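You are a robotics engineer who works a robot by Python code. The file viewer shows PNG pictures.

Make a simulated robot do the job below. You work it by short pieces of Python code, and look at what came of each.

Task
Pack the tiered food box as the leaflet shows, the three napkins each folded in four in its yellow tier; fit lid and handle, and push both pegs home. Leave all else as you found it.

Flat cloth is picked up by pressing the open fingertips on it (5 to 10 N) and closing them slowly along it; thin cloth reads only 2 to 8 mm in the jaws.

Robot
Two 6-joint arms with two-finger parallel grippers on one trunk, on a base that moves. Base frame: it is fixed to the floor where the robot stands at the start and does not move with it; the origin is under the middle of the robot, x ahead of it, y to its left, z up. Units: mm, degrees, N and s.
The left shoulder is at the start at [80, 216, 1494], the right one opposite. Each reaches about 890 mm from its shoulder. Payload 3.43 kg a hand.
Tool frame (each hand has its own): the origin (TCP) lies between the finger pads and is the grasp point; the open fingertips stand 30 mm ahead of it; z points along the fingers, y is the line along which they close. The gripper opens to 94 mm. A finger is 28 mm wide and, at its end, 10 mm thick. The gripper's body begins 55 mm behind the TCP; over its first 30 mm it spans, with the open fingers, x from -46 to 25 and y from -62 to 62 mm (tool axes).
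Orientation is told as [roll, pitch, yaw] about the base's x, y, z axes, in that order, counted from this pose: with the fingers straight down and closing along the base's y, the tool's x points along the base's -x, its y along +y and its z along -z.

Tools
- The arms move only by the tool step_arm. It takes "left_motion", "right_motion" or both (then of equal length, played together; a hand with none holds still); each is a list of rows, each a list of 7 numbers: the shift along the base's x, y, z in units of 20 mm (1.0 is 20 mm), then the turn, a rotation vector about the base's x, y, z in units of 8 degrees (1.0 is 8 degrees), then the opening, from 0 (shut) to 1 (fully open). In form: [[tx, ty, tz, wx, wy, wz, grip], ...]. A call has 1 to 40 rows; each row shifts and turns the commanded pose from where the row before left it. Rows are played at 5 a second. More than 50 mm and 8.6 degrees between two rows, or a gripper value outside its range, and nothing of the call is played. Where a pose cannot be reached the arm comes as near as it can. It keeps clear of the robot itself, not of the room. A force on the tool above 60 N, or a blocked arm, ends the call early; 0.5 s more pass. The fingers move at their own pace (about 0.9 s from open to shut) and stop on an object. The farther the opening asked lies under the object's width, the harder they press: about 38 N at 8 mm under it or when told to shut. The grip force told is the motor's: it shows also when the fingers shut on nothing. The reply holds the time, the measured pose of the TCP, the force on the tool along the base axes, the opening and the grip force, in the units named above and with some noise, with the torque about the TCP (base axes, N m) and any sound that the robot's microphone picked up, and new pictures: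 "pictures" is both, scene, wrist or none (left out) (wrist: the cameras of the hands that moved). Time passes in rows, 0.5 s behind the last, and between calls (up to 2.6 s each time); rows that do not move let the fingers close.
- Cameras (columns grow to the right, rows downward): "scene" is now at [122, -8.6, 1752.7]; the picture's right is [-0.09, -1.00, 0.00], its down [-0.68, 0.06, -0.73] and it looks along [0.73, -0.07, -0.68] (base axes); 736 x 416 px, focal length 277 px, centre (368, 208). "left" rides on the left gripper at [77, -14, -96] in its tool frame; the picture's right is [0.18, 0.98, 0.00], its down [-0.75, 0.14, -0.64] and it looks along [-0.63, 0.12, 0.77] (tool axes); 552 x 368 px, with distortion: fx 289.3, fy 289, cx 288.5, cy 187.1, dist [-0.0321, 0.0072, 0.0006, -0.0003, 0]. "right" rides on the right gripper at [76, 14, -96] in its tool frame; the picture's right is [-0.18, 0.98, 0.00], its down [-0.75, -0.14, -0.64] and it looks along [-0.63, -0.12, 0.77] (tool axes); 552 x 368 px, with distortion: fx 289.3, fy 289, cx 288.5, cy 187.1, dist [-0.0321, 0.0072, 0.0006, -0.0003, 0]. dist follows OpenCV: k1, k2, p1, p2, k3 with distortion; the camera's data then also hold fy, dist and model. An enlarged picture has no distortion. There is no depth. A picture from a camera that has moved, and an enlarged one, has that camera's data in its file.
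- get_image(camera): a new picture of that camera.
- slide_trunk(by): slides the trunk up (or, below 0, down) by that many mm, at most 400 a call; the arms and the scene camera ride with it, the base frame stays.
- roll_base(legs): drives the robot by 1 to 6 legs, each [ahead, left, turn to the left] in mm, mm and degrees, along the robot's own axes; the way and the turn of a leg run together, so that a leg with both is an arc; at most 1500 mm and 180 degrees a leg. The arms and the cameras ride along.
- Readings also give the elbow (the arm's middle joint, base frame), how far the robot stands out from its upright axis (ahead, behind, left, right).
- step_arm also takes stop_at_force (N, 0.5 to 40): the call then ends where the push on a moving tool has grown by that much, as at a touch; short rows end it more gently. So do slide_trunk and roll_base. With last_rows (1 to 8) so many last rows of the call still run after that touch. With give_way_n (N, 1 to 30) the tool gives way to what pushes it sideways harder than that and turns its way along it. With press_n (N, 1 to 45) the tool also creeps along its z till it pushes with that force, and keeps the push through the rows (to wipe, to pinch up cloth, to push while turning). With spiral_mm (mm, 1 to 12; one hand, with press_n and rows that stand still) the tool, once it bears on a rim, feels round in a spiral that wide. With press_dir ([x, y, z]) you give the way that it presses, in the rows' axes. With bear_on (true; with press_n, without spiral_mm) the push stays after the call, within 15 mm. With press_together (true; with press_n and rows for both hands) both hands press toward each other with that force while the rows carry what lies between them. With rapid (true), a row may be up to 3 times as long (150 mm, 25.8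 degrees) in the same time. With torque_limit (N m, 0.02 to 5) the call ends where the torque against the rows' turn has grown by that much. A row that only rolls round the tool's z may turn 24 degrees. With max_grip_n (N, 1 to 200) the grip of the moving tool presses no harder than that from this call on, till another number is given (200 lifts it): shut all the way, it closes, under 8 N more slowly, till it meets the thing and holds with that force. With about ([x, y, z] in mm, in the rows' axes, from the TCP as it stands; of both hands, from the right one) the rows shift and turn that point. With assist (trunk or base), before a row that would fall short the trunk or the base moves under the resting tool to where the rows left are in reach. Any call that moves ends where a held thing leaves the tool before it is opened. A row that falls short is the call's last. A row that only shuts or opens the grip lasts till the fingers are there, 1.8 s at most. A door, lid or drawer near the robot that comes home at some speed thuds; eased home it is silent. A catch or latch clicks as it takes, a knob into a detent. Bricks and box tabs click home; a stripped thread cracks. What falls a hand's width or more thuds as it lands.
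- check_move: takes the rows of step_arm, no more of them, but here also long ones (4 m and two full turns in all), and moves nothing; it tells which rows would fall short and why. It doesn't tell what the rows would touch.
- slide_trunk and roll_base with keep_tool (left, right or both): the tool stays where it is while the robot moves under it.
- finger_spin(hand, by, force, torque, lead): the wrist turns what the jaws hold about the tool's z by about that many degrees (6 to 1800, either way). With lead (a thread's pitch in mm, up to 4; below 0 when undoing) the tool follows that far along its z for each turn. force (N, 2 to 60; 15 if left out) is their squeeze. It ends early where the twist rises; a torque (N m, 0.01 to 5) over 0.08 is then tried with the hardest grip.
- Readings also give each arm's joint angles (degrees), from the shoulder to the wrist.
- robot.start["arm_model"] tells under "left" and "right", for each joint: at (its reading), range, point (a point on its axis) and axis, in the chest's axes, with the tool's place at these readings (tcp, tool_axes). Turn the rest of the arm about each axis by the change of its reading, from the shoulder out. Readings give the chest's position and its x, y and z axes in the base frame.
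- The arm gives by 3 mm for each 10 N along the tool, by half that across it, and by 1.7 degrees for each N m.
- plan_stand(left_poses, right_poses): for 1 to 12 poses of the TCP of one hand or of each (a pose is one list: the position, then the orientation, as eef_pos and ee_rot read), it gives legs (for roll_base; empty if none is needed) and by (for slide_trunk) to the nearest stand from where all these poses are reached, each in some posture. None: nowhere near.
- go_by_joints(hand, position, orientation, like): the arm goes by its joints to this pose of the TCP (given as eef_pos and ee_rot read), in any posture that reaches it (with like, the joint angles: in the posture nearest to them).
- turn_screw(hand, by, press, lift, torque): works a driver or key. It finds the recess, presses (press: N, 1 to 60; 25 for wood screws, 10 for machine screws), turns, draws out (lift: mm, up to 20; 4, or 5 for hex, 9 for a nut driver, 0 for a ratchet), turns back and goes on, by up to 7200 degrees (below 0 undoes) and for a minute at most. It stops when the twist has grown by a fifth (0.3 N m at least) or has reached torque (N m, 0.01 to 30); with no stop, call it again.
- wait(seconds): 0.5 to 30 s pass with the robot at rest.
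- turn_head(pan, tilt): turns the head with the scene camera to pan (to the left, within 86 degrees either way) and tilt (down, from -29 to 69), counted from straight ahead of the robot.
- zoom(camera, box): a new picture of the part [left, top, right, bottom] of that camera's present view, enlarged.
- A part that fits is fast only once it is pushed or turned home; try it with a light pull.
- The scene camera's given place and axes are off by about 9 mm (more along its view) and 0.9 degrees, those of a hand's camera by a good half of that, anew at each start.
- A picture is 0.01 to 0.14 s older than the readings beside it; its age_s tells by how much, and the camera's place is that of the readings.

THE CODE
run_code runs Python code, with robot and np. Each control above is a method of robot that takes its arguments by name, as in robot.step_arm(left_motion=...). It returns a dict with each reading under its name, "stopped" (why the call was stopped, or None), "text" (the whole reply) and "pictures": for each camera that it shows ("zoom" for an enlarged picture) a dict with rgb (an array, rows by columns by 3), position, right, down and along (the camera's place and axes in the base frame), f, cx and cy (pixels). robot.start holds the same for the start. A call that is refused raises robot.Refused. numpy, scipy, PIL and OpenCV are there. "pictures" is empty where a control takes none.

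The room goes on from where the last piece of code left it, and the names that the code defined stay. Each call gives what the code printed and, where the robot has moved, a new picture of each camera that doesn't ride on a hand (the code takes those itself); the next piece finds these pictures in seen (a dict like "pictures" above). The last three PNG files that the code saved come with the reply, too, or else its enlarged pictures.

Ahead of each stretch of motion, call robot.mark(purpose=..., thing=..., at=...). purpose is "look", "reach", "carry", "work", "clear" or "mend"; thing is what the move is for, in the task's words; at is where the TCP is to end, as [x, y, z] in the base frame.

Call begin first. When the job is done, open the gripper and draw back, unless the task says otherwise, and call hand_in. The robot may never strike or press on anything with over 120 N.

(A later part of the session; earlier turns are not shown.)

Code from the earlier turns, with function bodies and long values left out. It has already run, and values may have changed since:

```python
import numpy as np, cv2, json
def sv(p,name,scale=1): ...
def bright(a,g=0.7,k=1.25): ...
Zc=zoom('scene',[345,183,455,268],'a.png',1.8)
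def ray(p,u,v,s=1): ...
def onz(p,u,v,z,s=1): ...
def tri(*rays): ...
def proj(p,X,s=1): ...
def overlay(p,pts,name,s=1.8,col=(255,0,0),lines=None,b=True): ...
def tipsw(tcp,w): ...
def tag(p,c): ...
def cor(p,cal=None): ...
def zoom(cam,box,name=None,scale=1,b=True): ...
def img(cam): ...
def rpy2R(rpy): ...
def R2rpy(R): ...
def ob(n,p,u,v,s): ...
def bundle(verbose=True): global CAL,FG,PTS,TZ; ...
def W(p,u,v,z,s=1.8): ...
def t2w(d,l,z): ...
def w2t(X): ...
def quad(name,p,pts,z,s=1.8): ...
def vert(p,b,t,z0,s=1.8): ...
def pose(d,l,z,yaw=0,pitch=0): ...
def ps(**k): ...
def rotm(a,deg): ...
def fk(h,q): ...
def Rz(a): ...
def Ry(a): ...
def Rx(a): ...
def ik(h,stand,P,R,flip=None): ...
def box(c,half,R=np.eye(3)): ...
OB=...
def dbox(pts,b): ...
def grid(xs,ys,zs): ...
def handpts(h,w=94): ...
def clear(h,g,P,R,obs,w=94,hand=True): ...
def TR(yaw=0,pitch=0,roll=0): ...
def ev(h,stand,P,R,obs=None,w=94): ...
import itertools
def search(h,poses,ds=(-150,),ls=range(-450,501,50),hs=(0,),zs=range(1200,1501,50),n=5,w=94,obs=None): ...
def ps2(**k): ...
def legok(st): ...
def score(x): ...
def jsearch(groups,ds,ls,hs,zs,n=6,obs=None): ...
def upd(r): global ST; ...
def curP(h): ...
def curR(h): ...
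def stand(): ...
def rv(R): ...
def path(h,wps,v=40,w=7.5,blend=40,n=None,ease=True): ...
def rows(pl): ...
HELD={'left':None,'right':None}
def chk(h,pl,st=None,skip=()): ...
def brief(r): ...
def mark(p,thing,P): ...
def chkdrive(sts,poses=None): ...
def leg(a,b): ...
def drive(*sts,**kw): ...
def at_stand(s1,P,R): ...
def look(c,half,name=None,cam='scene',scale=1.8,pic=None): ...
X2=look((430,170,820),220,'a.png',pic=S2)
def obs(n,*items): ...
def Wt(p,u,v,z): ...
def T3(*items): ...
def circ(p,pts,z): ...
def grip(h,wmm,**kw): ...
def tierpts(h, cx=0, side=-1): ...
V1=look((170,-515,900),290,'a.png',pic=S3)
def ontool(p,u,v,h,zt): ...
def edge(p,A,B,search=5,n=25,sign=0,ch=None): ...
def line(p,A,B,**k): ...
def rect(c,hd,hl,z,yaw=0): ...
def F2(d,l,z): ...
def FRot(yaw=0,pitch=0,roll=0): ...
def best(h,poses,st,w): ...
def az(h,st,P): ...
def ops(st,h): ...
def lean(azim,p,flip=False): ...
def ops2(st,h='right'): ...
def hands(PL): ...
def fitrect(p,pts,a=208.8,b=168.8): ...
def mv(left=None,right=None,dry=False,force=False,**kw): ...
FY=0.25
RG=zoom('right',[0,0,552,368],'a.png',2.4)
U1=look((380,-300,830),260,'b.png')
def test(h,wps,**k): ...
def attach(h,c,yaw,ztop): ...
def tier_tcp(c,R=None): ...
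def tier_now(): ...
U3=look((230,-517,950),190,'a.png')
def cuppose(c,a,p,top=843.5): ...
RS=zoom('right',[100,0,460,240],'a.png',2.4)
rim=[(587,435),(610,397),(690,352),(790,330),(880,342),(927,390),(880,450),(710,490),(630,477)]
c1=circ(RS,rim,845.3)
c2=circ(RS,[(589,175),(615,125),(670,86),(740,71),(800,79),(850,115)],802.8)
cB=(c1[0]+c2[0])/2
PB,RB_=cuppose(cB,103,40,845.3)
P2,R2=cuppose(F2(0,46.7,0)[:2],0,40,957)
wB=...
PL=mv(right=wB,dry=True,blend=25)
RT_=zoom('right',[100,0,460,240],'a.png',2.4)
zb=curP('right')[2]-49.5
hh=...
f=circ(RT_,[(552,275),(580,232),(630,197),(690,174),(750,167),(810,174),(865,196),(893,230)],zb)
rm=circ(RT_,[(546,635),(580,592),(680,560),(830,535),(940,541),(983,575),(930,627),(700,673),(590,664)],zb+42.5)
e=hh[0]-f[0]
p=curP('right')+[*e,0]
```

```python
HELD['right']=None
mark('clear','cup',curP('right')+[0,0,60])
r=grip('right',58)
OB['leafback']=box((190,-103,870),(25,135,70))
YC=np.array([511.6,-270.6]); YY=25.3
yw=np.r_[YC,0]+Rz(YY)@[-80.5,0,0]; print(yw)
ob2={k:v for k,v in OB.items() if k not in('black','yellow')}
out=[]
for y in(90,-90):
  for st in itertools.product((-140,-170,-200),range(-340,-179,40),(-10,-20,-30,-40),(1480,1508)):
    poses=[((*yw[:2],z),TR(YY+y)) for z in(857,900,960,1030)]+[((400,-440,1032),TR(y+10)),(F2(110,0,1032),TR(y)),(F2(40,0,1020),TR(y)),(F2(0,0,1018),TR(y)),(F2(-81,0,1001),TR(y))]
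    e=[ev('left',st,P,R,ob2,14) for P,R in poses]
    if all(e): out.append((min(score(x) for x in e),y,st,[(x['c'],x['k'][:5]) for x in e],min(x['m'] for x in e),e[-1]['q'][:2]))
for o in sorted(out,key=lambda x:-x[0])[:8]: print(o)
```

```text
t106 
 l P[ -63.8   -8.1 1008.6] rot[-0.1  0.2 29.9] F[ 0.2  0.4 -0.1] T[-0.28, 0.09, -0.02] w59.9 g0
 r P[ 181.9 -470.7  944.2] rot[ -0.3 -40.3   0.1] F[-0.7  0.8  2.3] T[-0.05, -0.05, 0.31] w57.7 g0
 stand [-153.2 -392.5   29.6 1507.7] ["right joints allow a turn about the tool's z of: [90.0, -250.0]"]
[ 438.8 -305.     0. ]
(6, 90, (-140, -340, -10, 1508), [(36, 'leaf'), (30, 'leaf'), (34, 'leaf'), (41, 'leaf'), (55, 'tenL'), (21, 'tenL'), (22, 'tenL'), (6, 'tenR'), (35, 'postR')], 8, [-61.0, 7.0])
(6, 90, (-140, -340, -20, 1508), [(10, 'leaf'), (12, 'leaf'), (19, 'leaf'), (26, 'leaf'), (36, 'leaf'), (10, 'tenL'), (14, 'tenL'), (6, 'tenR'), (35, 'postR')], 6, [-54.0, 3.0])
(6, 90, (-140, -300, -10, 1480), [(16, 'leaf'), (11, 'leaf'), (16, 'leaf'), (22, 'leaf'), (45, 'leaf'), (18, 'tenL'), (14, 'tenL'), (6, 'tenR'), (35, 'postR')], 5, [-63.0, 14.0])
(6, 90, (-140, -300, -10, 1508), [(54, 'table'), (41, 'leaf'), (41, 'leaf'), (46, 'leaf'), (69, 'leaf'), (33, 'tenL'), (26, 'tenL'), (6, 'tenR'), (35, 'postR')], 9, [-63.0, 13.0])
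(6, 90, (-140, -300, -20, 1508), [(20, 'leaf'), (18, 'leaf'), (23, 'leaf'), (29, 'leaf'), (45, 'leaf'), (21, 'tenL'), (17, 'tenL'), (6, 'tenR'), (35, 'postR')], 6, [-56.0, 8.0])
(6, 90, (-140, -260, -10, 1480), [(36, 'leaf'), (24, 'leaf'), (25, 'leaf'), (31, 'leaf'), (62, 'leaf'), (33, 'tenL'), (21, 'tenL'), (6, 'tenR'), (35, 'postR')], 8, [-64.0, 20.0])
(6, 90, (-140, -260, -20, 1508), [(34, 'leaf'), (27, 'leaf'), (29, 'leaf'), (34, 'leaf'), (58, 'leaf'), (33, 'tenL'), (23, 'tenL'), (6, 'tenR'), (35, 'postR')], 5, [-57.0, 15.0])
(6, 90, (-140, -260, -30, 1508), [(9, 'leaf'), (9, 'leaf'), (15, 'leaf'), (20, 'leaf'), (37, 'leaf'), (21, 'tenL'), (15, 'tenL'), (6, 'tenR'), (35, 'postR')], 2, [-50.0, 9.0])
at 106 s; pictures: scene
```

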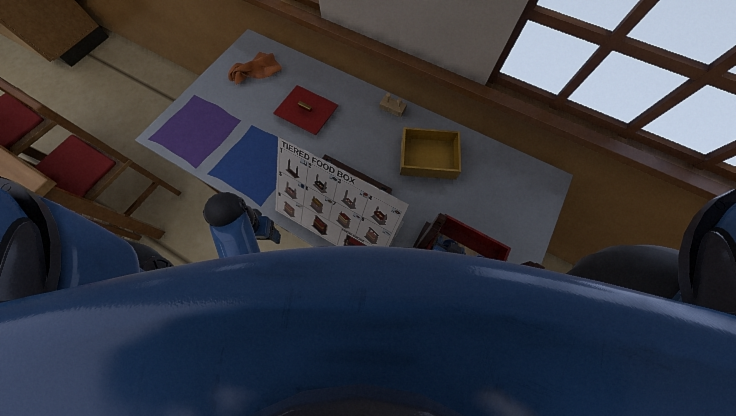

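```python
for st in[(-145,-290,-10,1508),(-145,-270,-12,1508),(-145,-300,-14,1508),(-145,-260,-16,1508),(-160,-290,-14,1508)]:
    poses=[((*yw[:2],z),Rz(YY)@TR(90,0,-9)) for z in(857,900,960,1030)]+[((400,-440,1032),Rz(10)@TR(90,0,-9))]+[(F2(d,0,z),TR(90,0,-9)) for d,z in[(110,1032),(40,1020),(0,1018),(-81,1001)]]
    e=[ev('left',st,P,R,ob2,14) for P,R in poses]; print(st,[x and (x['c'],x['k'][:5],x['m'],x['D']) for x in e])
SY=(-147,-285,-13)
Pl,Rl=at_stand(SY,(425,-300,1150),Rz(YY)@TR(55,20,0)); Pr,Rr=at_stand(SY,(110,-800,1170),lean(-15,28)); print(Pl,Pr)
p=curP('right')
wr=[(p+[-8,0,66],None,None,25),(F2(70,30,1075),lean(0,32),None),((345,-500,1160),lean(15,28),None),(Pr,Rr,60)]
wl=[((-40,20,1090),lean(35,15),None),(Pl,Rl,40)]
PL=mv(left=wl,right=wr,dry=True,skip=('black',),blend=30)
chkdrive([SY],{'left':(Pl,Rl),'right':(Pr,Rr)})
```

```text
(-145, -290, -10, 1508) [(33, 'leaf', 37, 664), (28, 'leaf', 36, 636), (35, 'leaf', 29, 600), (43, 'leaf', 17, 562), (62, 'leaf', 21, 595), (36, 'tenL', 19, 581), (27, 'tenL', 18, 550), (24, 'tenR', 17, 534), (48, 'tenR', 11, 517)]
(-145, -270, -12, 1508) [(34, 'leaf', 35, 664), (28, 'leaf', 34, 636), (34, 'leaf', 29, 600), (42, 'leaf', 17, 562), (64, 'leaf', 21, 599), (40, 'tenL', 20, 588), (29, 'tenL', 19, 559), (24, 'tenR', 18, 543), (48, 'tenR', 9, 527)]
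(-145, -300, -14, 1508) [(18, 'leaf', 38, 650), (18, 'leaf', 37, 621), (28, 'leaf', 27, 584), (36, 'leaf', 15, 545), (51, 'leaf', 18, 576), (30, 'tenL', 17, 560), (23, 'tenL', 16, 531), (24, 'tenR', 16, 515), (48, 'tenR', 10, 499)]
(-145, -260, -16, 1508) [(25, 'leaf', 34, 656), (22, 'leaf', 33, 627), (29, 'leaf', 28, 590), (36, 'leaf', 16, 552), (57, 'leaf', 20, 591), (38, 'tenL', 19, 581), (27, 'tenL', 18, 554), (24, 'tenR', 17, 539), (48, 'tenR', 7, 525)]
(-160, -290, -14, 1508) [(31, 'leaf', 38, 663), (27, 'leaf', 37, 635), (35, 'leaf', 29, 598), (43, 'leaf', 17, 561), (61, 'leaf', 20, 592), (34, 'tenL', 18, 576), (26, 'tenL', 17, 545), (24, 'tenR', 17, 528), (48, 'tenR', 11, 511)]
[ 278.3  -16.7 1150. ] [ 384.4 -598.1 1170. ]
left rows 16 clear (60, 'leaf', 13) margin 1 D 479 qend [-19.0, 22.0, 0.0, 104.0, -18.0, -114.0, 103.0]
right rows 16 clear (12, 'postL', 0) margin 0 D 414 qend [50.0, 2.0, 0.0, 135.0, 23.0, -115.0, -34.0]
left hand would fall short: row 1, 2 (row 1: the arm would meet the robot's body; short by 14.0 mm and 2.0 degrees; another posture of the arm reaches the last pose; with assist the robot looks for a place from which the rows are in reach)
left drive clear (53, 'leaf', 0, np.float64(1.0)) ends [ 425. -300. 1150.] [-16.6 -11.3  82. ]
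right drive clear (27, 'tenR', 0, np.float64(0.0)) ends [ 110. -800. 1170.] [  0. -28. -15.]
at 106 s; pictures: scene
```

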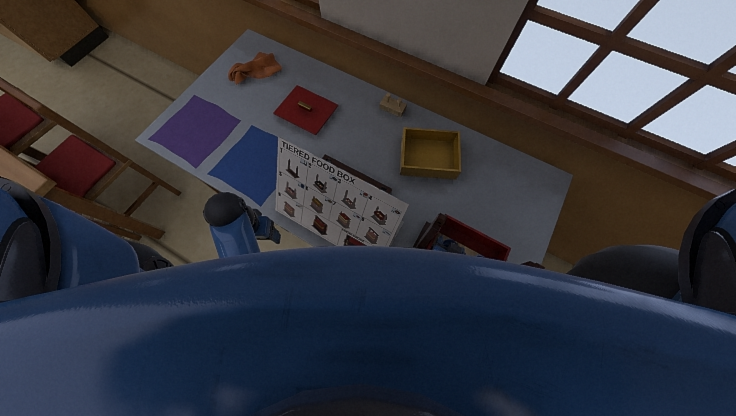

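```python
SY=(-152,-285,-11)
Pl,Rl=at_stand(SY,(425,-300,1150),Rz(YY)@TR(55,24,0)); Pr,Rr=at_stand(SY,(120,-790,1185),lean(-30,36)); print(Pl,Pr)
wr=[(p+[-8,0,66],None,None,25),(F2(70,30,1075),lean(0,34),None),((345,-500,1165),lean(10,35),None),(Pr,Rr,60)]
wl=[((20,-5,1060),lean(38,12),None),(Pl,Rl,40)]
chkdrive([SY],{'left':(Pl,Rl),'right':(Pr,Rr)})
mark('reach','yellow tier',(*yw[:2],857))
r=mv(left=wl,right=wr,skip=('black',),blend=30)
U6=look((230,-517,940),190,'a.png')
```

```text
[ 294.9  -28.8 1150. ] [ 381.8 -599.4 1185. ]
left drive clear (59, 'leaf', 0, np.float64(1.0)) ends [ 425. -300. 1150.] [-20.  -13.5  82.7]
right drive clear (55, 'tenR', 0, np.float64(0.0)) ends [ 120. -790. 1185.] [ -0. -36. -30.]
left rows 15 clear (38, 'leaf', 8) margin 5 D 486 qend [-22.0, 23.0, 0.0, 102.0, -22.0, -110.0, 103.0]
right rows 15 clear (12, 'postL', 0) margin 1 D 414 qend [48.0, -4.0, 0.0, 141.0, 17.0, -104.0, -20.0]
t110 
 l P[ 295.9  -28.5 1149.7] rot[-20.1 -13.6 123.4] F[-2.   0.6 -1.7] T[-0.18, -0.32, -0.24] w38.9 g0
 r P[ 381.9 -599.  1185.2] rot[  0.3 -35.9  10.5] F[-1.5  1.1  0.8] T[-0.15, -0.17, 0.16] w60.7 g0
 stand [-152.7 -392.6   29.6 1507.8] ["left joints allow a turn about the tool's z of: [270.0, -70.0]", "right joints allow a turn about the tool's z of: [190.0, -150.0]"]
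at 110 s; pictures: scene, a.png
```

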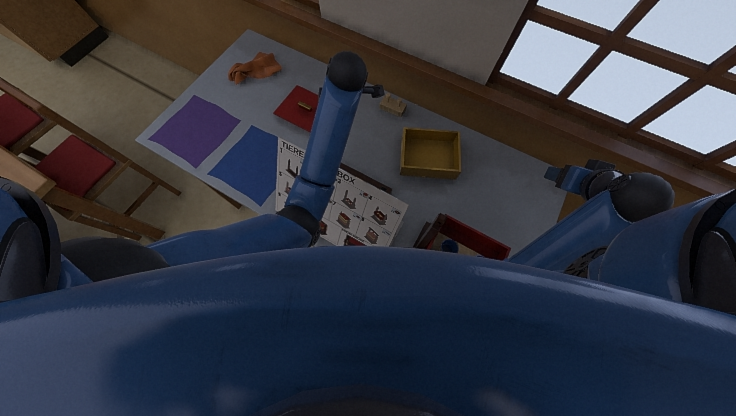

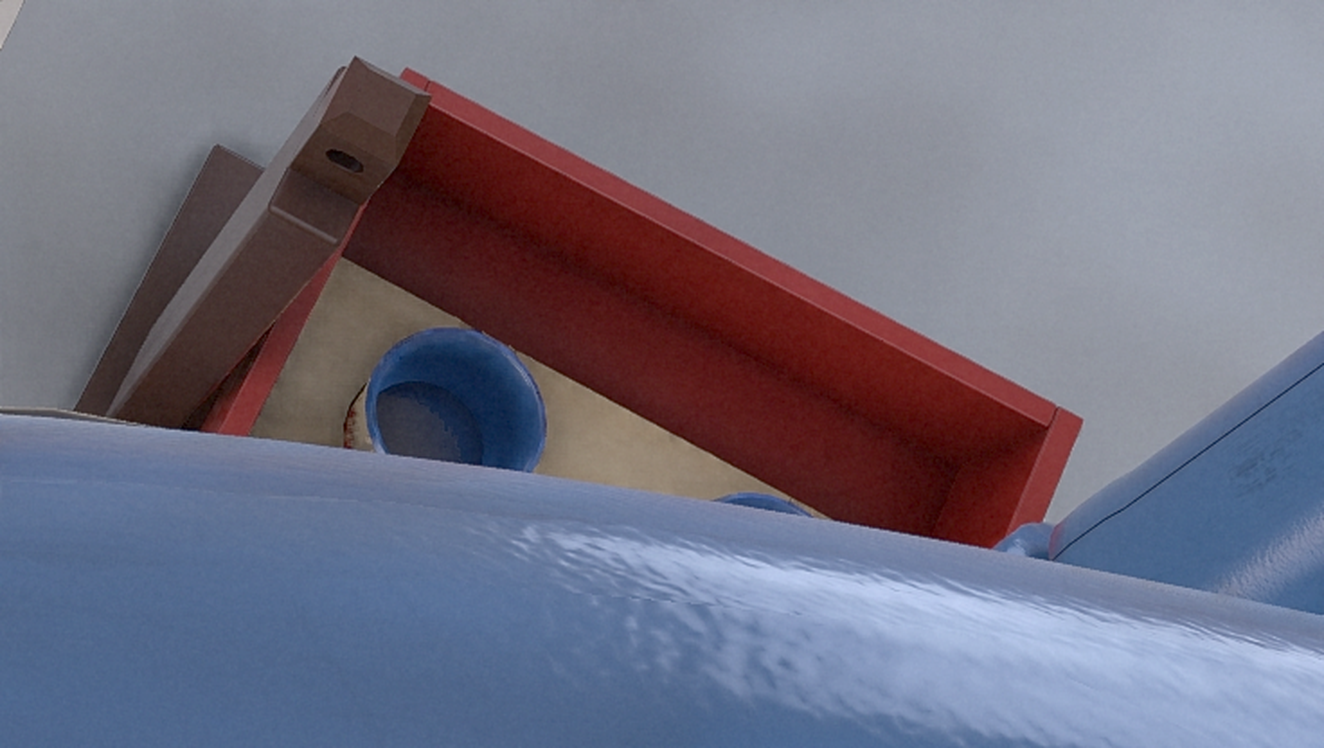

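```python
r=drive(SY)
RY=Rz(YY)@TR(90,0,-9)
OB.pop('yellow')
wl=[((436,-303,1040),RY,40),((*yw[:2],918),RY,40,30)]
r=mv(left=wl)
LG=zoom('left',[0,0,552,368],'a.png',2.4)
U7=look((190,-517,940),210,'b.png')
```

```text
t112 
 l P[ 424.5 -300.5 1149.7] rot[-20.1 -13.6  82.8] F[ 0.2  1.3 -0.4] T[-0.27, -0.0, -0.12] w38.9 g0
 r P[ 118.3 -789.9 1185.5] rot[  0.2 -35.9 -30.1] F[ 1.  -1.4  1.1] T[0.14, 0.16, 0.21] w60.7 g0
 stand [-152.6 -284.6  -11.1 1507.8] 
left rows 11 clear (32, 'leaf', 11) margin 5 D 628 qend [-11.0, 24.0, 0.0, 59.0, 6.0, -77.0, 137.0]
t115 
 l P[ 438.9 -305.2  918.2] rot[ -0.1   9.1 115.3] F[ 0.2 -1.  -1.7] T[0.05, 0.14, -0.31] w38.9 g0
 r P[ 118.9 -790.3 1185.2] rot[  0.2 -35.9 -30.1] F[ 1.3 -1.   1.4] T[0.06, 0.26, 0.23] w60.7 g0
 stand [-152.4 -285.3  -11.  1507.8] ["left joints allow a turn about the tool's z of: [300.0, -30.0]"]
at 115 s; pictures: scene, a.png, b.png
```

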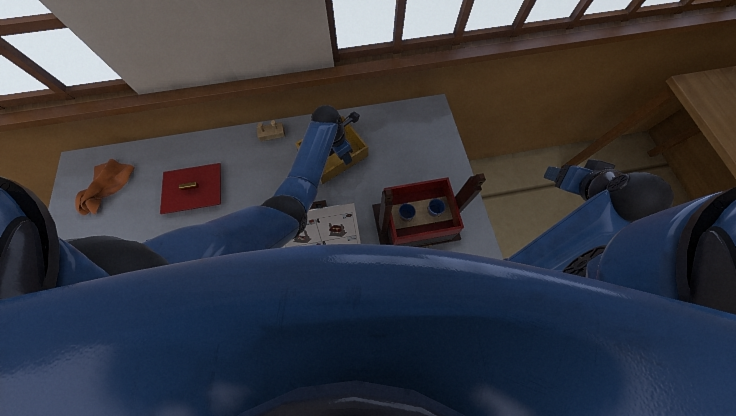

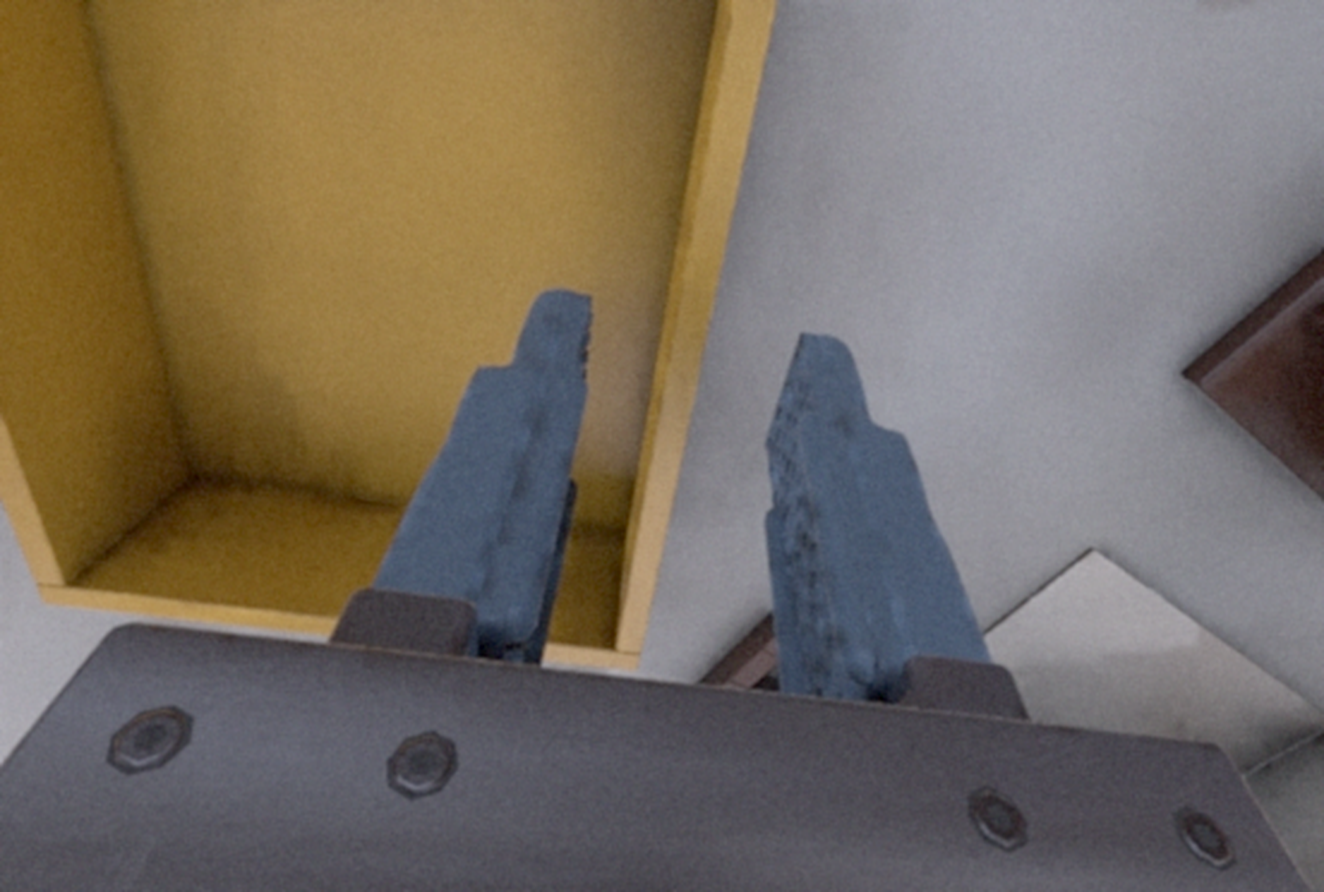

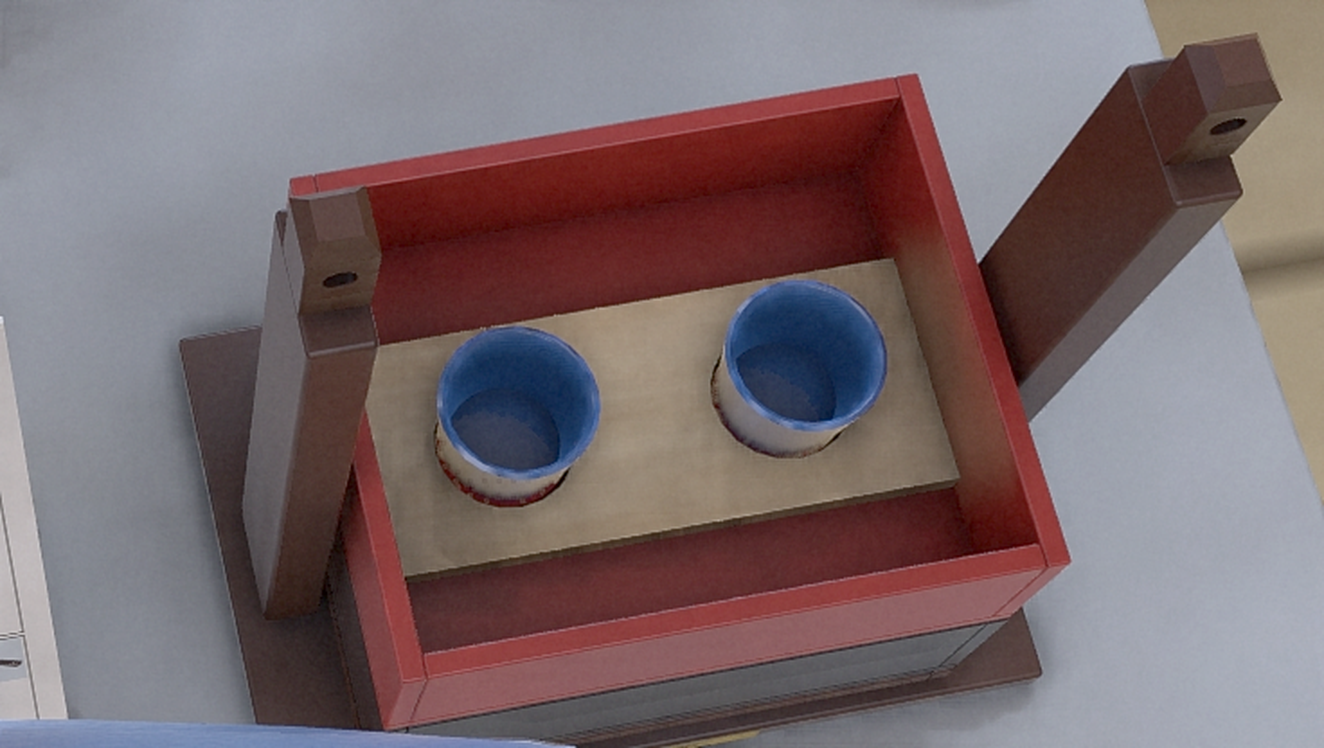

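```python
print('red',fitrect(U7,[(403,683),(1071,562),(917,73),(289,179)]))
obs('holeL',(U7,340,279),(U3,335,171)); obs('holeR',(U7,1228,125))
obs('yNLt',(LG,640,668),(U1,489,207)); obs('yFLt',(LG,44,602)); obs('yNRt',(U1,1036,249)); obs('rFLt',(RG,177,549))
obs('plateRR',(LG,1092,548),(V1,253,334),(RG,1279,277))
bundle()
for n in('holeL','holeR','yNLt','yFLt','yFRt','yNRt'): print(n,w2t(PTS[n]),end='; ')
a=Wt(LG,776,0,870.5); b=Wt(LG,640,668,870.5); c=Wt(LG,730,0,870.5); d=Wt(LG,616,650,870.5)
print(a,b,c,d,np.degrees(np.arctan2(*(a-b)[[0,1]]*[1,-1])),np.degrees(np.arctan2(*(c-d)[[0,1]]*[1,-1])),Wt(LG,44,602,870.5))
```

```text
red ([189.22, -517.29, 0.29, 950.47], array([-0.6,  0.3,  0.4, -0.1, -0.6, -0.1,  0.9, -0.1]))
scene [1.69, 4.46, -9.56, -0.84, -0.43, -0.86] sd [0.93, 1.02, 0.6, 0.06, 0.05, 0.02]
left [1.44, -3.72, 8.59, 0.27, -0.13, -0.23] sd [0.41, 0.68, 0.86, 0.13, 0.09, 0.08]
right [-9.37, 0.26, 10.12, -0.05, 0.09, -0.0] sd [0.33, 0.56, 0.8, 0.12, 0.08, 0.07]
fing [47.9 28.7 13.7] table 802.5 +- 1.6 cost 46.2
[('blackNLt', 'scene', [2.3, 0.7]), ('yNLt', 'scene', [-2.3, 1.4]), ('pegL', 'left', [-0.1, 2.6]), ('baseFL', 'right', [-2.4, -0.4]), ('postLfoot', 'right', [2.3, -0.4]), ('leafBR', 'scene', [-0.2, -1.9]), ('holeL', 'scene', [2.2, 0.1])]
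holeL [ 177.5 -398.4 1101.5]; holeR [ 178.9 -636.4 1101.6]; yNLt [ 390.5 -212.5  870.3]; yFLt [ 543.9 -139.9  869.4]; yFRt [ 632.8 -329.   869.2]; yNRt [ 480.5 -401.5  868.3]; [ 466.1 -371.3  870.5] [ 390.6 -213.6  870.5] [ 472.8 -366.4  870.5] [ 401.  -216.   870.5] 25.560681942692263 25.522847176030908 [ 543.7 -140.9  870.5]
at 115 s; pictures: none, as the robot has not moved
```

```python
YY=25.45; RY=Rz(YY)@TR(90,0,-9)
r=mv(left=[((438.9,-305.6,885),RY,34),((438.9,-305.6,857),None,28)],v=20,quiet=True)
r=grip('left',0,max_grip_n=200)
TC,TRt=attach('left',(511.6,-271.0),YY,870.5); print(TC)
HELD['left']=grid(np.linspace(-84.4,84.4,9),np.linspace(-104.4,104.4,7),[0,-30,-64])@TRt.T+TC
def tier_now(h='left'):
    R=curR(h); c=curP(h)+R@TC; Q=R@TRt; return c,Q
p=curP('left')
wl=[(p+[0,0,70],None,None,25),(*tier_tcp((470,-440,1035),Rz(10)),None),(*tier_tcp(F2(190,0,1036)),None),(*tier_tcp(F2(128,0,1034)),None,20)]
test('left',wl+[(*tier_tcp(F2(0,0,1028)),None),(*tier_tcp(F2(0,0,1012)),None)],blend=10)
PL=mv(left=wl,dry=True,blend=30)
```

```text
t117 
 l P[ 438.8 -305.8  857. ] rot[  0.    9.  115.3] F[-0.4  1.  -1.1] T[-0.32, 0.08, -0.12] w27.0 g0
 r P[ 118.8 -790.4 1185.2] rot[  0.2 -35.9 -30.1] F[ 1.4 -1.   1.4] T[0.07, 0.27, 0.23] w60.7 g0
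 stand [-152.4 -285.4  -11.  1507.8] ["left joints allow a turn about the tool's z of: [300.0, -30.0]"]
t117 
 l P[ 438.  -304.8  856.8] rot[  0.    9.  115.3] F[ 1.  -1.1  0.8] T[-0.08, 0.26, -0.14] w12.2 g38
 r P[ 118.6 -790.4 1185.2] rot[  0.2 -35.9 -30.1] F[ 1.3 -1.1  1.3] T[0.07, 0.25, 0.25] w60.7 g0
 stand [-152.6 -285.4  -11.  1507.8] ["left joints allow a turn about the tool's z of: [300.0, -30.0]"]
[  3.  -81.  -13.4]
16 left hand would fall short: row 15, 16 (row 15: the arm would meet the robot's body; short by 10.0 mm and 0.0 degrees; no clear posture reaches the last pose from here; it does with the base -71.0 mm ahead and 71.0 to the left; it does with the tool turned by [-15.0, -3.0, 0.0] degrees about the base axes; with assist the robot looks for a place from which the rows are in reach)
left rows 15 clear (20, 'held-black', 14) margin 18 D 667 qend [-45.0, 20.0, 0.0, 84.0, 5.0, -97.0, 147.0]
every row is in reach
at 117 s; pictures: scene
```

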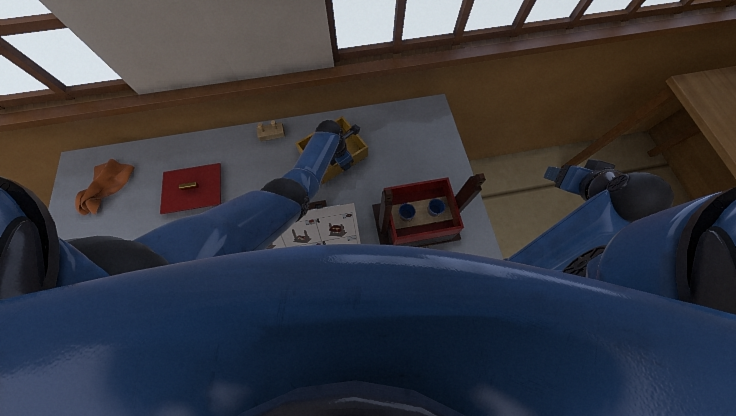

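```python
mark('carry','yellow tier',F2(-81,0,1001))
wl=[(p+[0,0,70],None,None,25),(*tier_tcp((480,-430,1035),Rz(10)),None),(*tier_tcp(F2(215,0,1036)),None,25)]
r=mv(left=wl,blend=30)
s=stand(); SY2=(s[0]-68,s[1],s[2]); chkdrive([SY2])
r=drive(SY2)
r=mv(left=[(*tier_tcp(F2(125,0,1033)),None)],v=12)
U8=look((260,-517,1000),230,'a.png')
test('left',[(*tier_tcp(F2(0,0,1028)),None),(*tier_tcp(F2(0,0,1010)),None)],blend=0)
c,Q=tier_now(); print(c,rv(Q))
```

```text
left rows 13 clear (30, 'leaf', 2) margin 23 D 667 qend [-37.0, 30.0, 0.0, 69.0, 6.0, -92.0, 139.0]
t120 
 l P[ 323.3 -516.7 1022.2] rot[ 0.2  8.8 90.5] F[ 0.6  0.2 -4.2] T[-0.05, 0.44, -0.1] w12.2 g38
 r P[ 118.9 -790.5 1185.2] rot[  0.2 -35.9 -30.1] F[ 1.2 -0.2  1.5] T[-0.03, 0.31, 0.11] w60.7 g0
 stand [-152.3 -285.5  -11.  1507.8] ["left joints allow a turn about the tool's z of: [310.0, -30.0]"]
left drive clear (21, 'held-black', 0, np.float64(1.0)) ends [ 255.3 -516.7 1022.2] [ 0.2  8.8 90.5]
right drive clear (121, 'tenR', 0, np.float64(0.0)) ends [  50.9 -790.5 1185.2] [  0.2 -35.9 -30.1]
t122 
 l P[ 249.7 -517.6 1024.7] rot[-0.2  8.8 90.4] F[ 0.   0.1 -3. ] T[-0.19, 0.26, -0.02] w12.2 g38
 r P[  44.5 -791.  1186.7] rot[  0.5 -36.2 -30.2] F[ 1.   1.3 -0.7] T[-0.18, 0.21, -0.02] w60.7 g0
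 stand [-228.2 -286.   -11.  1507.8] 
left rows 4 clear (19, 'held-black', 4) margin 22 D 603 qend [-38.0, 28.0, 0.0, 72.0, 6.0, -93.0, 140.0]
t123 
 l P[ 237.3 -516.6 1017.2] rot[ 0.4  8.8 90. ] F[ 0.6  2.4 -2.7] T[-0.28, 0.45, 0.01] w12.2 g37
 r P[  51.  -790.9 1185.1] rot[  0.2 -35.9 -30.1] F[-1.   1.1  1.3] T[-0.07, 0.13, 0.09] w60.7 g0
 stand [-220.2 -286.   -11.  1507.8] ["left joints allow a turn about the tool's z of: [310.0, -30.0]"]
5 every row is in reach
[ 318.4 -517.6 1030.3] [0.2 0.4 0.1]
at 123 s; pictures: scene, a.png
```

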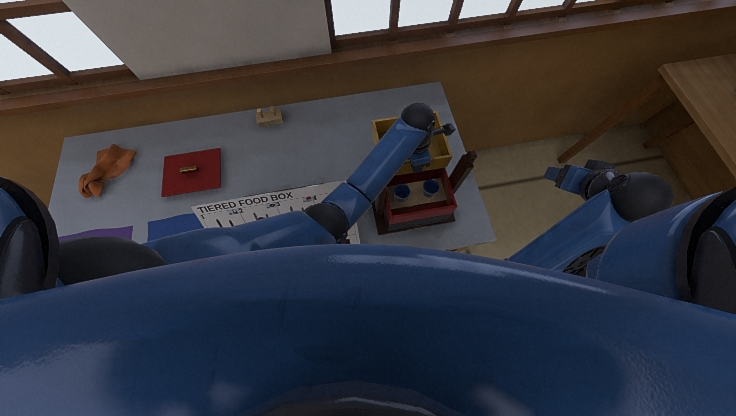

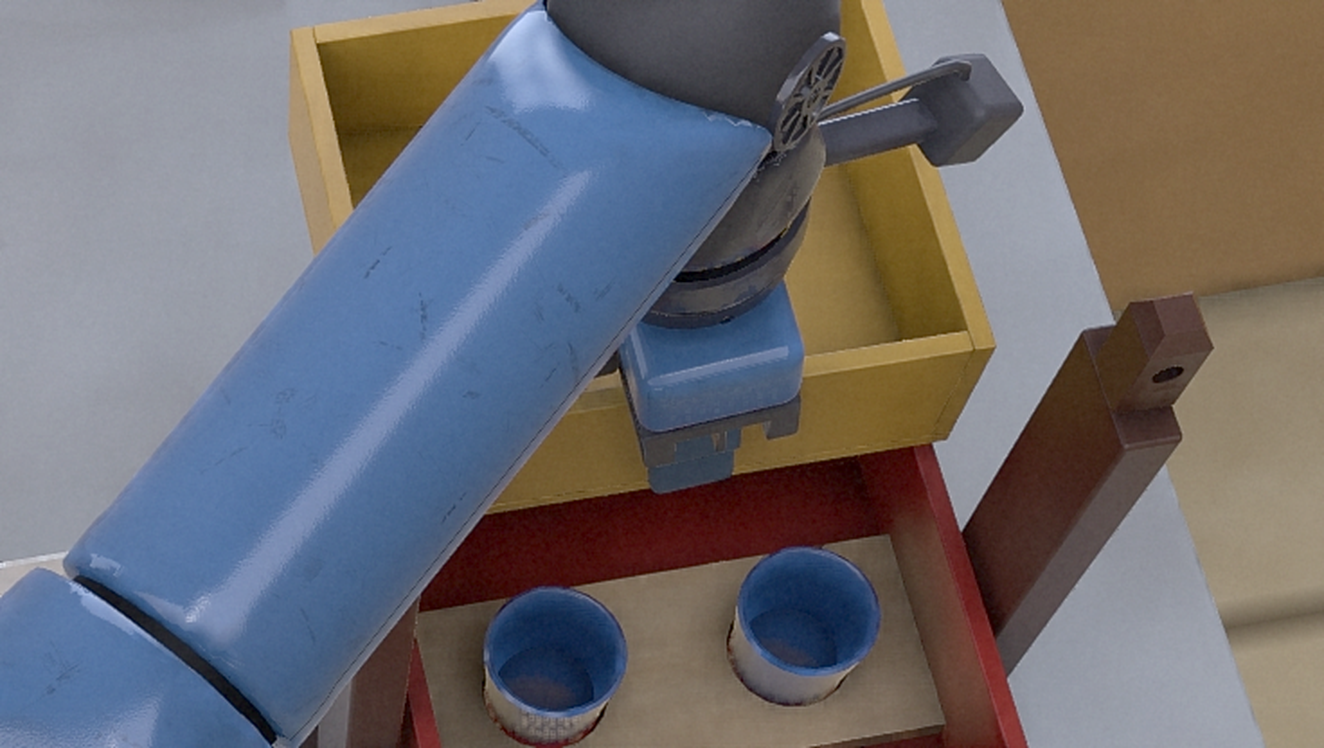

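```python
print('yel NR',Wt(U8,996,347,(c+Q@[-84.4,-104.4,0])[2]),c+Q@[-84.4,-104.4,0],'FL',Wt(U8,291,31,(c+Q@[84.4,104.4,0])[2]),c+Q@[84.4,104.4,0])
print('red right',line(U8,(125,-622.5,950.5),(150,-622.5,950.5),search=4),line(U8,(205,-622.2,950.5),(255,-622,950.5),search=4),'hole',Wt(U8,1168,375,1101.5))
print('yel right',line(U8,(245,-622,c[2]),(310,-622,c[2]),search=4),'far',line(U8,(402.6,-425,c[2]-.6),(402.8,-480,c[2]-.6),search=4))
PL=mv(left=[(*tier_tcp(F2(100,0,1031)),None,12),(*tier_tcp(F2(20,0,1030)),None),(*tier_tcp(F2(0,0,1026)),None,10)],v=16,blend=10,dry=True)
print([ev('left',stand(),x[0],x[1],ob2,12)['c'] for x in PL['left']])
```

```text
yel NR [ 234.1 -620.2 1030.6] [ 234.2 -622.1 1030.6] FL [ 401.7 -411.6 1030.1] [ 402.7 -413.1 1030.1]
red right ([125.0, -622.1], [150.0, -622.2], np.float64(-0.05), 0.05) ([205.0, -621.9], [255.0, -621.6], np.float64(0.29), 0.03) hole [ 178.4 -636.5 1101.5]
yel right ([245.0, -620.8], [310.0, -620.5], np.float64(0.28), 0.08) far ([403.1, -425.0], [402.8, -480.0], np.float64(-0.25), 0.07)
left rows 11 clear (4, 'held-postR', 3) margin 18 D 595 qend [-51.0, 15.0, 0.0, 90.0, 4.0, -97.0, 153.0]
every row is in reach
[37, 37, 38, 31, 26, 25, 25, 27, 33, 41, 46, 49]
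at 123 s; pictures: scene
```

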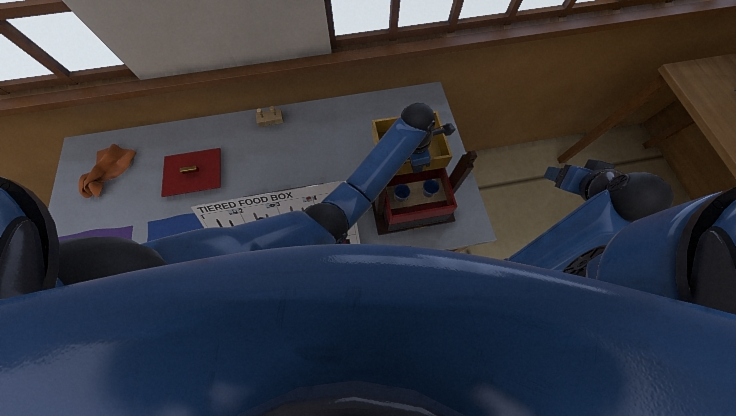

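```python
TC=TC+curR('left').T@[0,1.3,0]
r=mv(left=[(*tier_tcp(F2(100,0,1031)),None,12),(*tier_tcp(F2(20,0,1030)),None),(*tier_tcp(F2(0,0,1026)),None,10)],v=16,blend=10,quiet=True)
c,Q=tier_now(); print(c,rv(Q))
U9=look((180,-530,980),190,'a.png')
LH=zoom('left',[0,0,552,368],'b.png',2.4)
```

```text
t126 
 l P[ 107.2 -518.2 1011.8] rot[ 0.1  9.  90. ] F[ 0.5  1.1 -3.8] T[-0.17, 0.45, -0.15] w12.2 g38
 r P[  50.7 -791.1 1185.1] rot[  0.2 -35.9 -30.1] F[-1.1  0.1  0.7] T[-0.03, -0.01, 0.27] w60.7 g0
 stand [-220.4 -286.   -11.  1507.8] ["left joints allow a turn about the tool's z of: [320.0, -10.0]"]
[ 188.2 -517.8 1025.4] [0.  0.1 0.1]
at 126 s; pictures: scene, a.png, b.png
```

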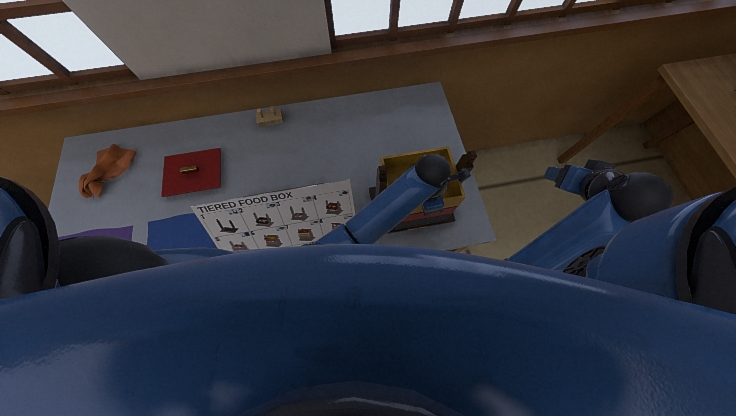

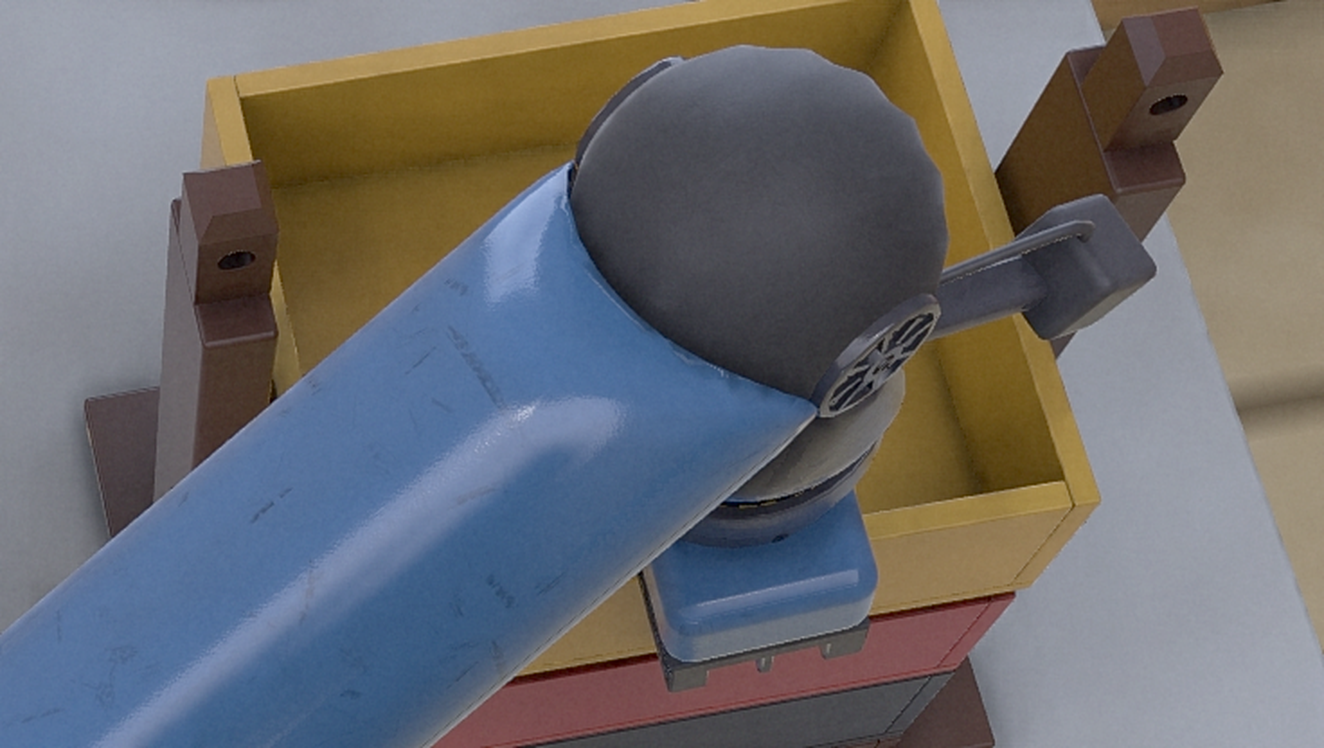

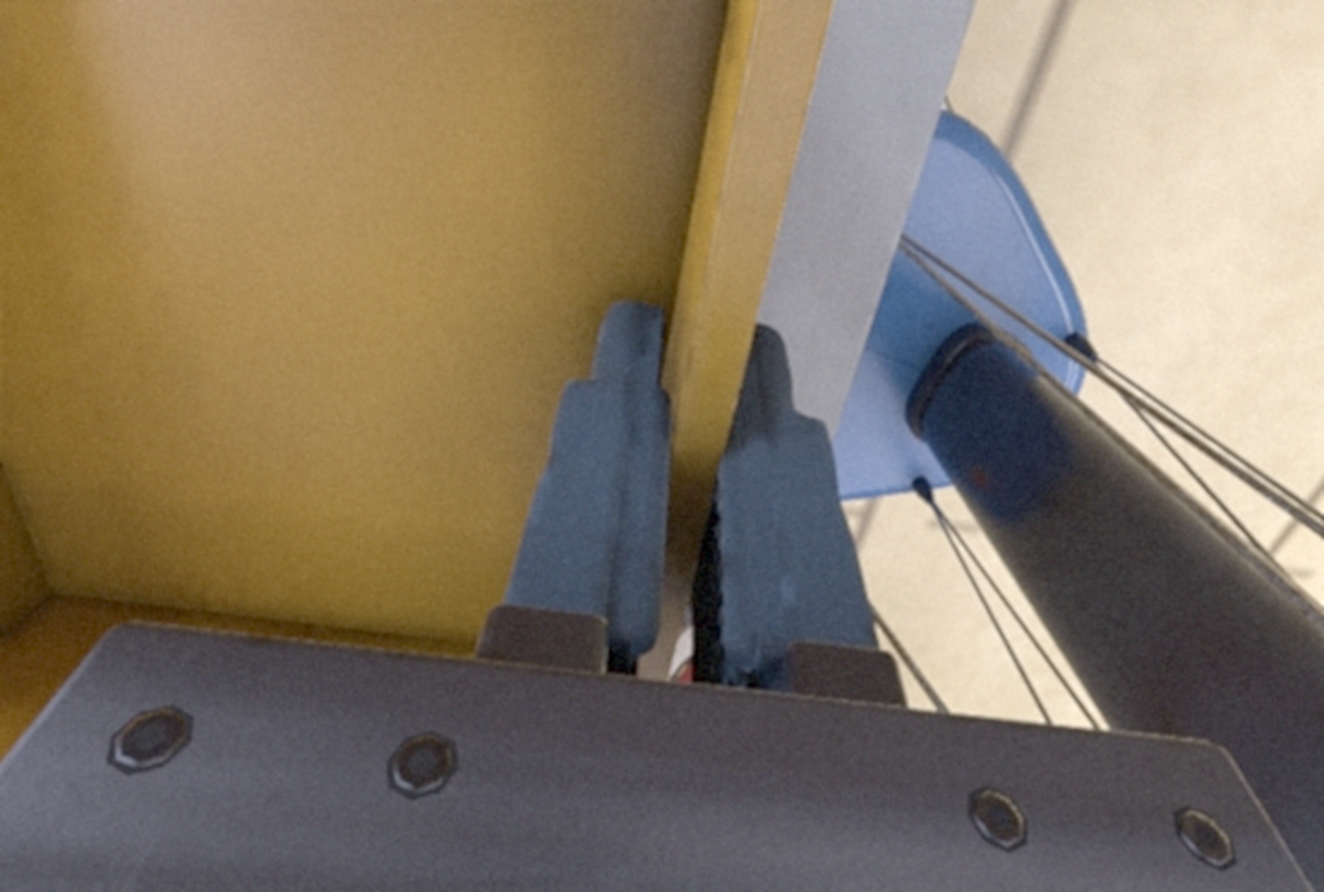

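```python
a=Wt(U9,1101,501,1025.4); b=Wt(U9,206,80,1025.2); d=Wt(U9,1032,586,961.4); e=Wt(U9,1017,594,950.5); print(a,b,d,e,F2(-84.4,-104.4,0),F2(84.4,104.4,0))
cc=(a+b)/2; err=np.array([188.8,-517.6])-cc[:2]; print(err,'yaw',np.degrees(np.arctan2(*(b-a)[[1,0]]))-np.degrees(np.arctan2(208.8,168.8)))
assert np.linalg.norm(err)<2
p=curP('left')+[*err*0.7,0]
r=mv(left=[(p+[0,0,-3],None,None),(p+[0,0,-17],None,None)],v=3,blend=0,ease=False,stop_at_force=7,quiet=True,skip=('black',))
c,Q=tier_now(); print(c,rv(Q))
U10=look((110,-580,950),90,'a.png')
```

```text
[ 104.5 -621.9 1025.4] [ 272.2 -412.6 1025.2] [ 104.5 -623.2  961.4] [ 106.3 -622.7  950.5] [ 104.4 -622.7    0. ] [ 272.2 -413.1    0. ]
[ 0.4 -0.4] yaw 0.23943538347605653
t127 STOPPED: stopped in row 6 (left hand): the force on the tool changed by as much as was asked; the commanded pose now lies on the row's line, as far along as the tool got 
 l P[ 107.7 -519.4 1000.8] rot[-0.3  9.  90.4] F[ 0.7  0.8 -2.7] T[-0.11, 0.39, -0.21] w12.2 g38
 r P[  51.  -791.3 1184.9] rot[  0.3 -35.9 -30.1] F[-2.2  0.9  1.2] T[-0.08, -0.0, 0.3] w60.7 g0
 stand [-220.1 -286.5  -11.  1507.7] ["left joints allow a turn about the tool's z of: [320.0, -10.0]", "stopped in row 6 (left hand): the force on the tool changed by as much as was asked; the commanded pose now lies on the row's line, as far along as the tool got"]
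[ 188.6 -518.3 1014.9] [ 0.  -0.3  0.6]
at 127 s; pictures: scene, a.png
```

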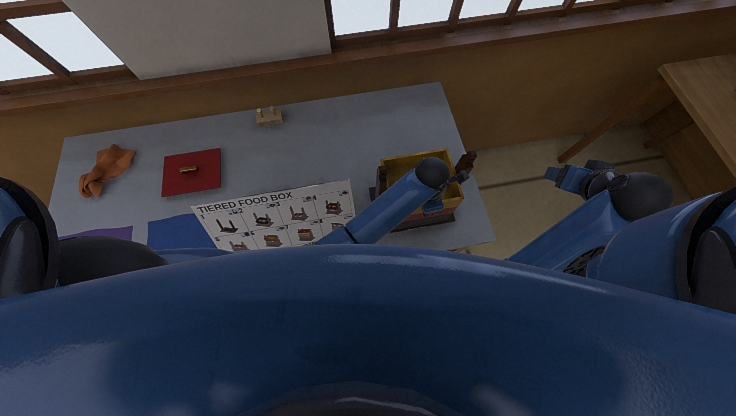

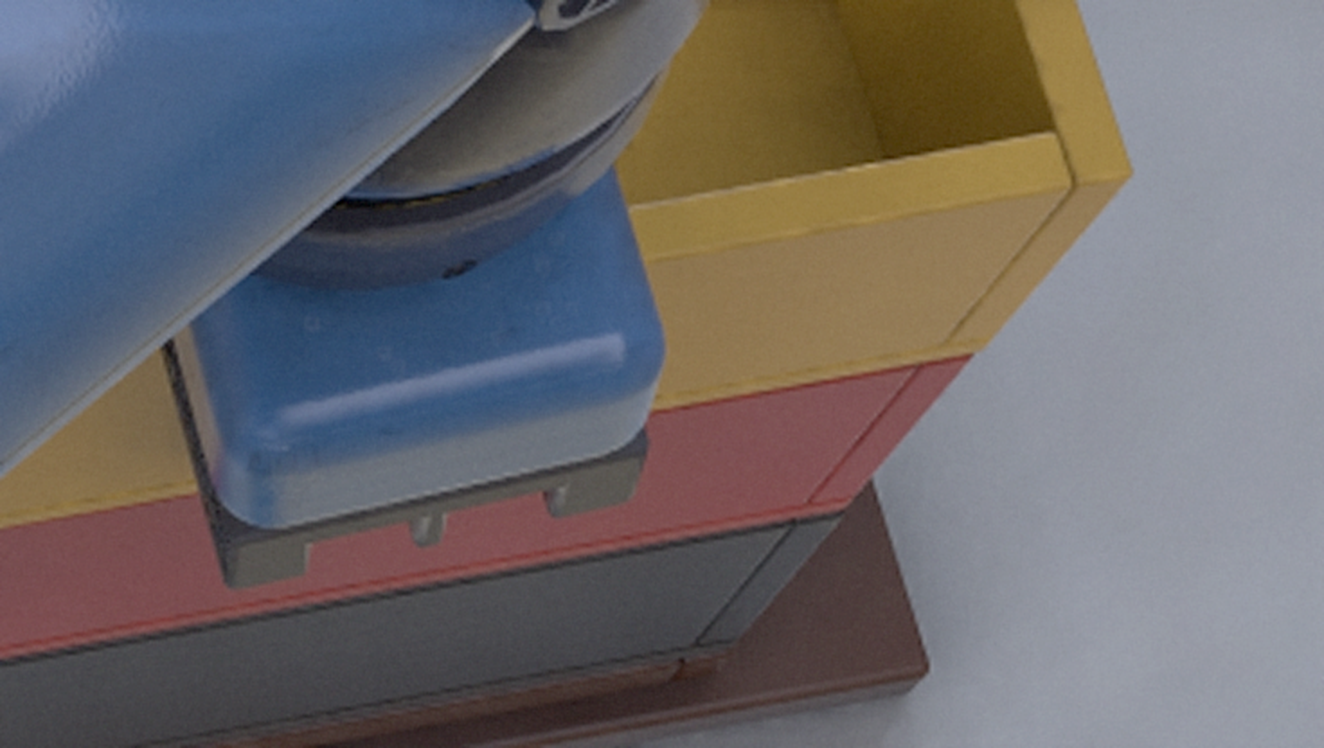

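```python
HELD['left']=None
mark('clear','yellow tier',curP('left')+[0,0,75])
r=grip('left',34)
OB['black']=box(F2(0,0,910),(84.5,104.5,104.5),Rz(FY))
p=curP('left')
r=mv(left=[(p+[0,3,50],None,None,25),(p+[-5,40,80],TR(60,8,-6),50)],skip=('black',))
SN=(-330,440,0)
chkdrive([(-340,-200,-8),SN])
mark('reach','blue napkin',(157,286,833))
r=drive((-340,-200,-8),SN)
r=upd(robot.slide_trunk(by=-60)); brief(r)
```

```text
t128 
 l P[ 107.5 -519.2 1000.6] rot[-0.3  9.  90.3] F[ 1.1  1.3 -0.9] T[-0.22, 0.25, -0.24] w34.0 g0
 r P[  50.6 -790.9 1185.2] rot[  0.2 -35.9 -30.1] F[-2.1  0.7  1.2] T[-0.01, -0.01, 0.23] w60.7 g0
 stand [-220.7 -285.8  -11.  1507.8] ["left joints allow a turn about the tool's z of: [320.0, -10.0]"]
left rows 8 clear (48, 'tenR', 0) margin 5 D 542 qend [-54.0, 12.0, 0.0, 107.0, -5.0, -110.0, 123.0]
t130 
 l P[ 102.7 -479.  1080.7] rot[-9.6  1.4 60.3] F[ 0.2  1.1 -1.6] T[-0.04, 0.17, -0.14] w50.0 g0
 r P[  50.5 -790.8 1185.3] rot[  0.2 -35.9 -30.1] F[-2.1  0.7  1.3] T[-0.02, -0.01, 0.22] w60.7 g0
 stand [-220.8 -285.7  -11.  1507.8] ["left joints allow a turn about the tool's z of: [290.0, -50.0]"]
left drive clear (51, 'tenL', 0, np.float64(0.14)) ends [  24.5  312.3 1080.7] [-9.6  1.4 71.4]
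right drive clear (160, 'tenR', 0, np.float64(0.0)) ends [  33.    -3.8 1185.3] [  0.2 -35.9 -19. ]
t136 
 l P[  28.9  304.7 1080.5] rot[-9.5  1.3 70.9] F[ 1.   0.8 -1. ] T[-0.12, 0.27, -0.27] w50.0 g0
 r P[  34.4  -11.7 1184.7] rot[  0.3 -35.9 -19.6] F[-0.1  2.3 -0.8] T[-0.36, -0.09, 0.07] w60.7 g0
 stand [-324.1  435.2   -0.5 1507.7] 
t137 
 l P[  29.1  305.4 1021.1] rot[-9.5  1.4 70.9] F[ 0.7 -0.4 -0.8] T[-0.09, 0.14, -0.12] w50.0 g0
 r P[  33.9  -10.9 1126. ] rot[  0.2 -35.9 -19.6] F[-1.   1.1  2. ] T[-0.29, 0.17, 0.27] w60.7 g0
 stand [-324.3  436.2   -0.5 1447.5]
at 137 s; pictures: scene
```

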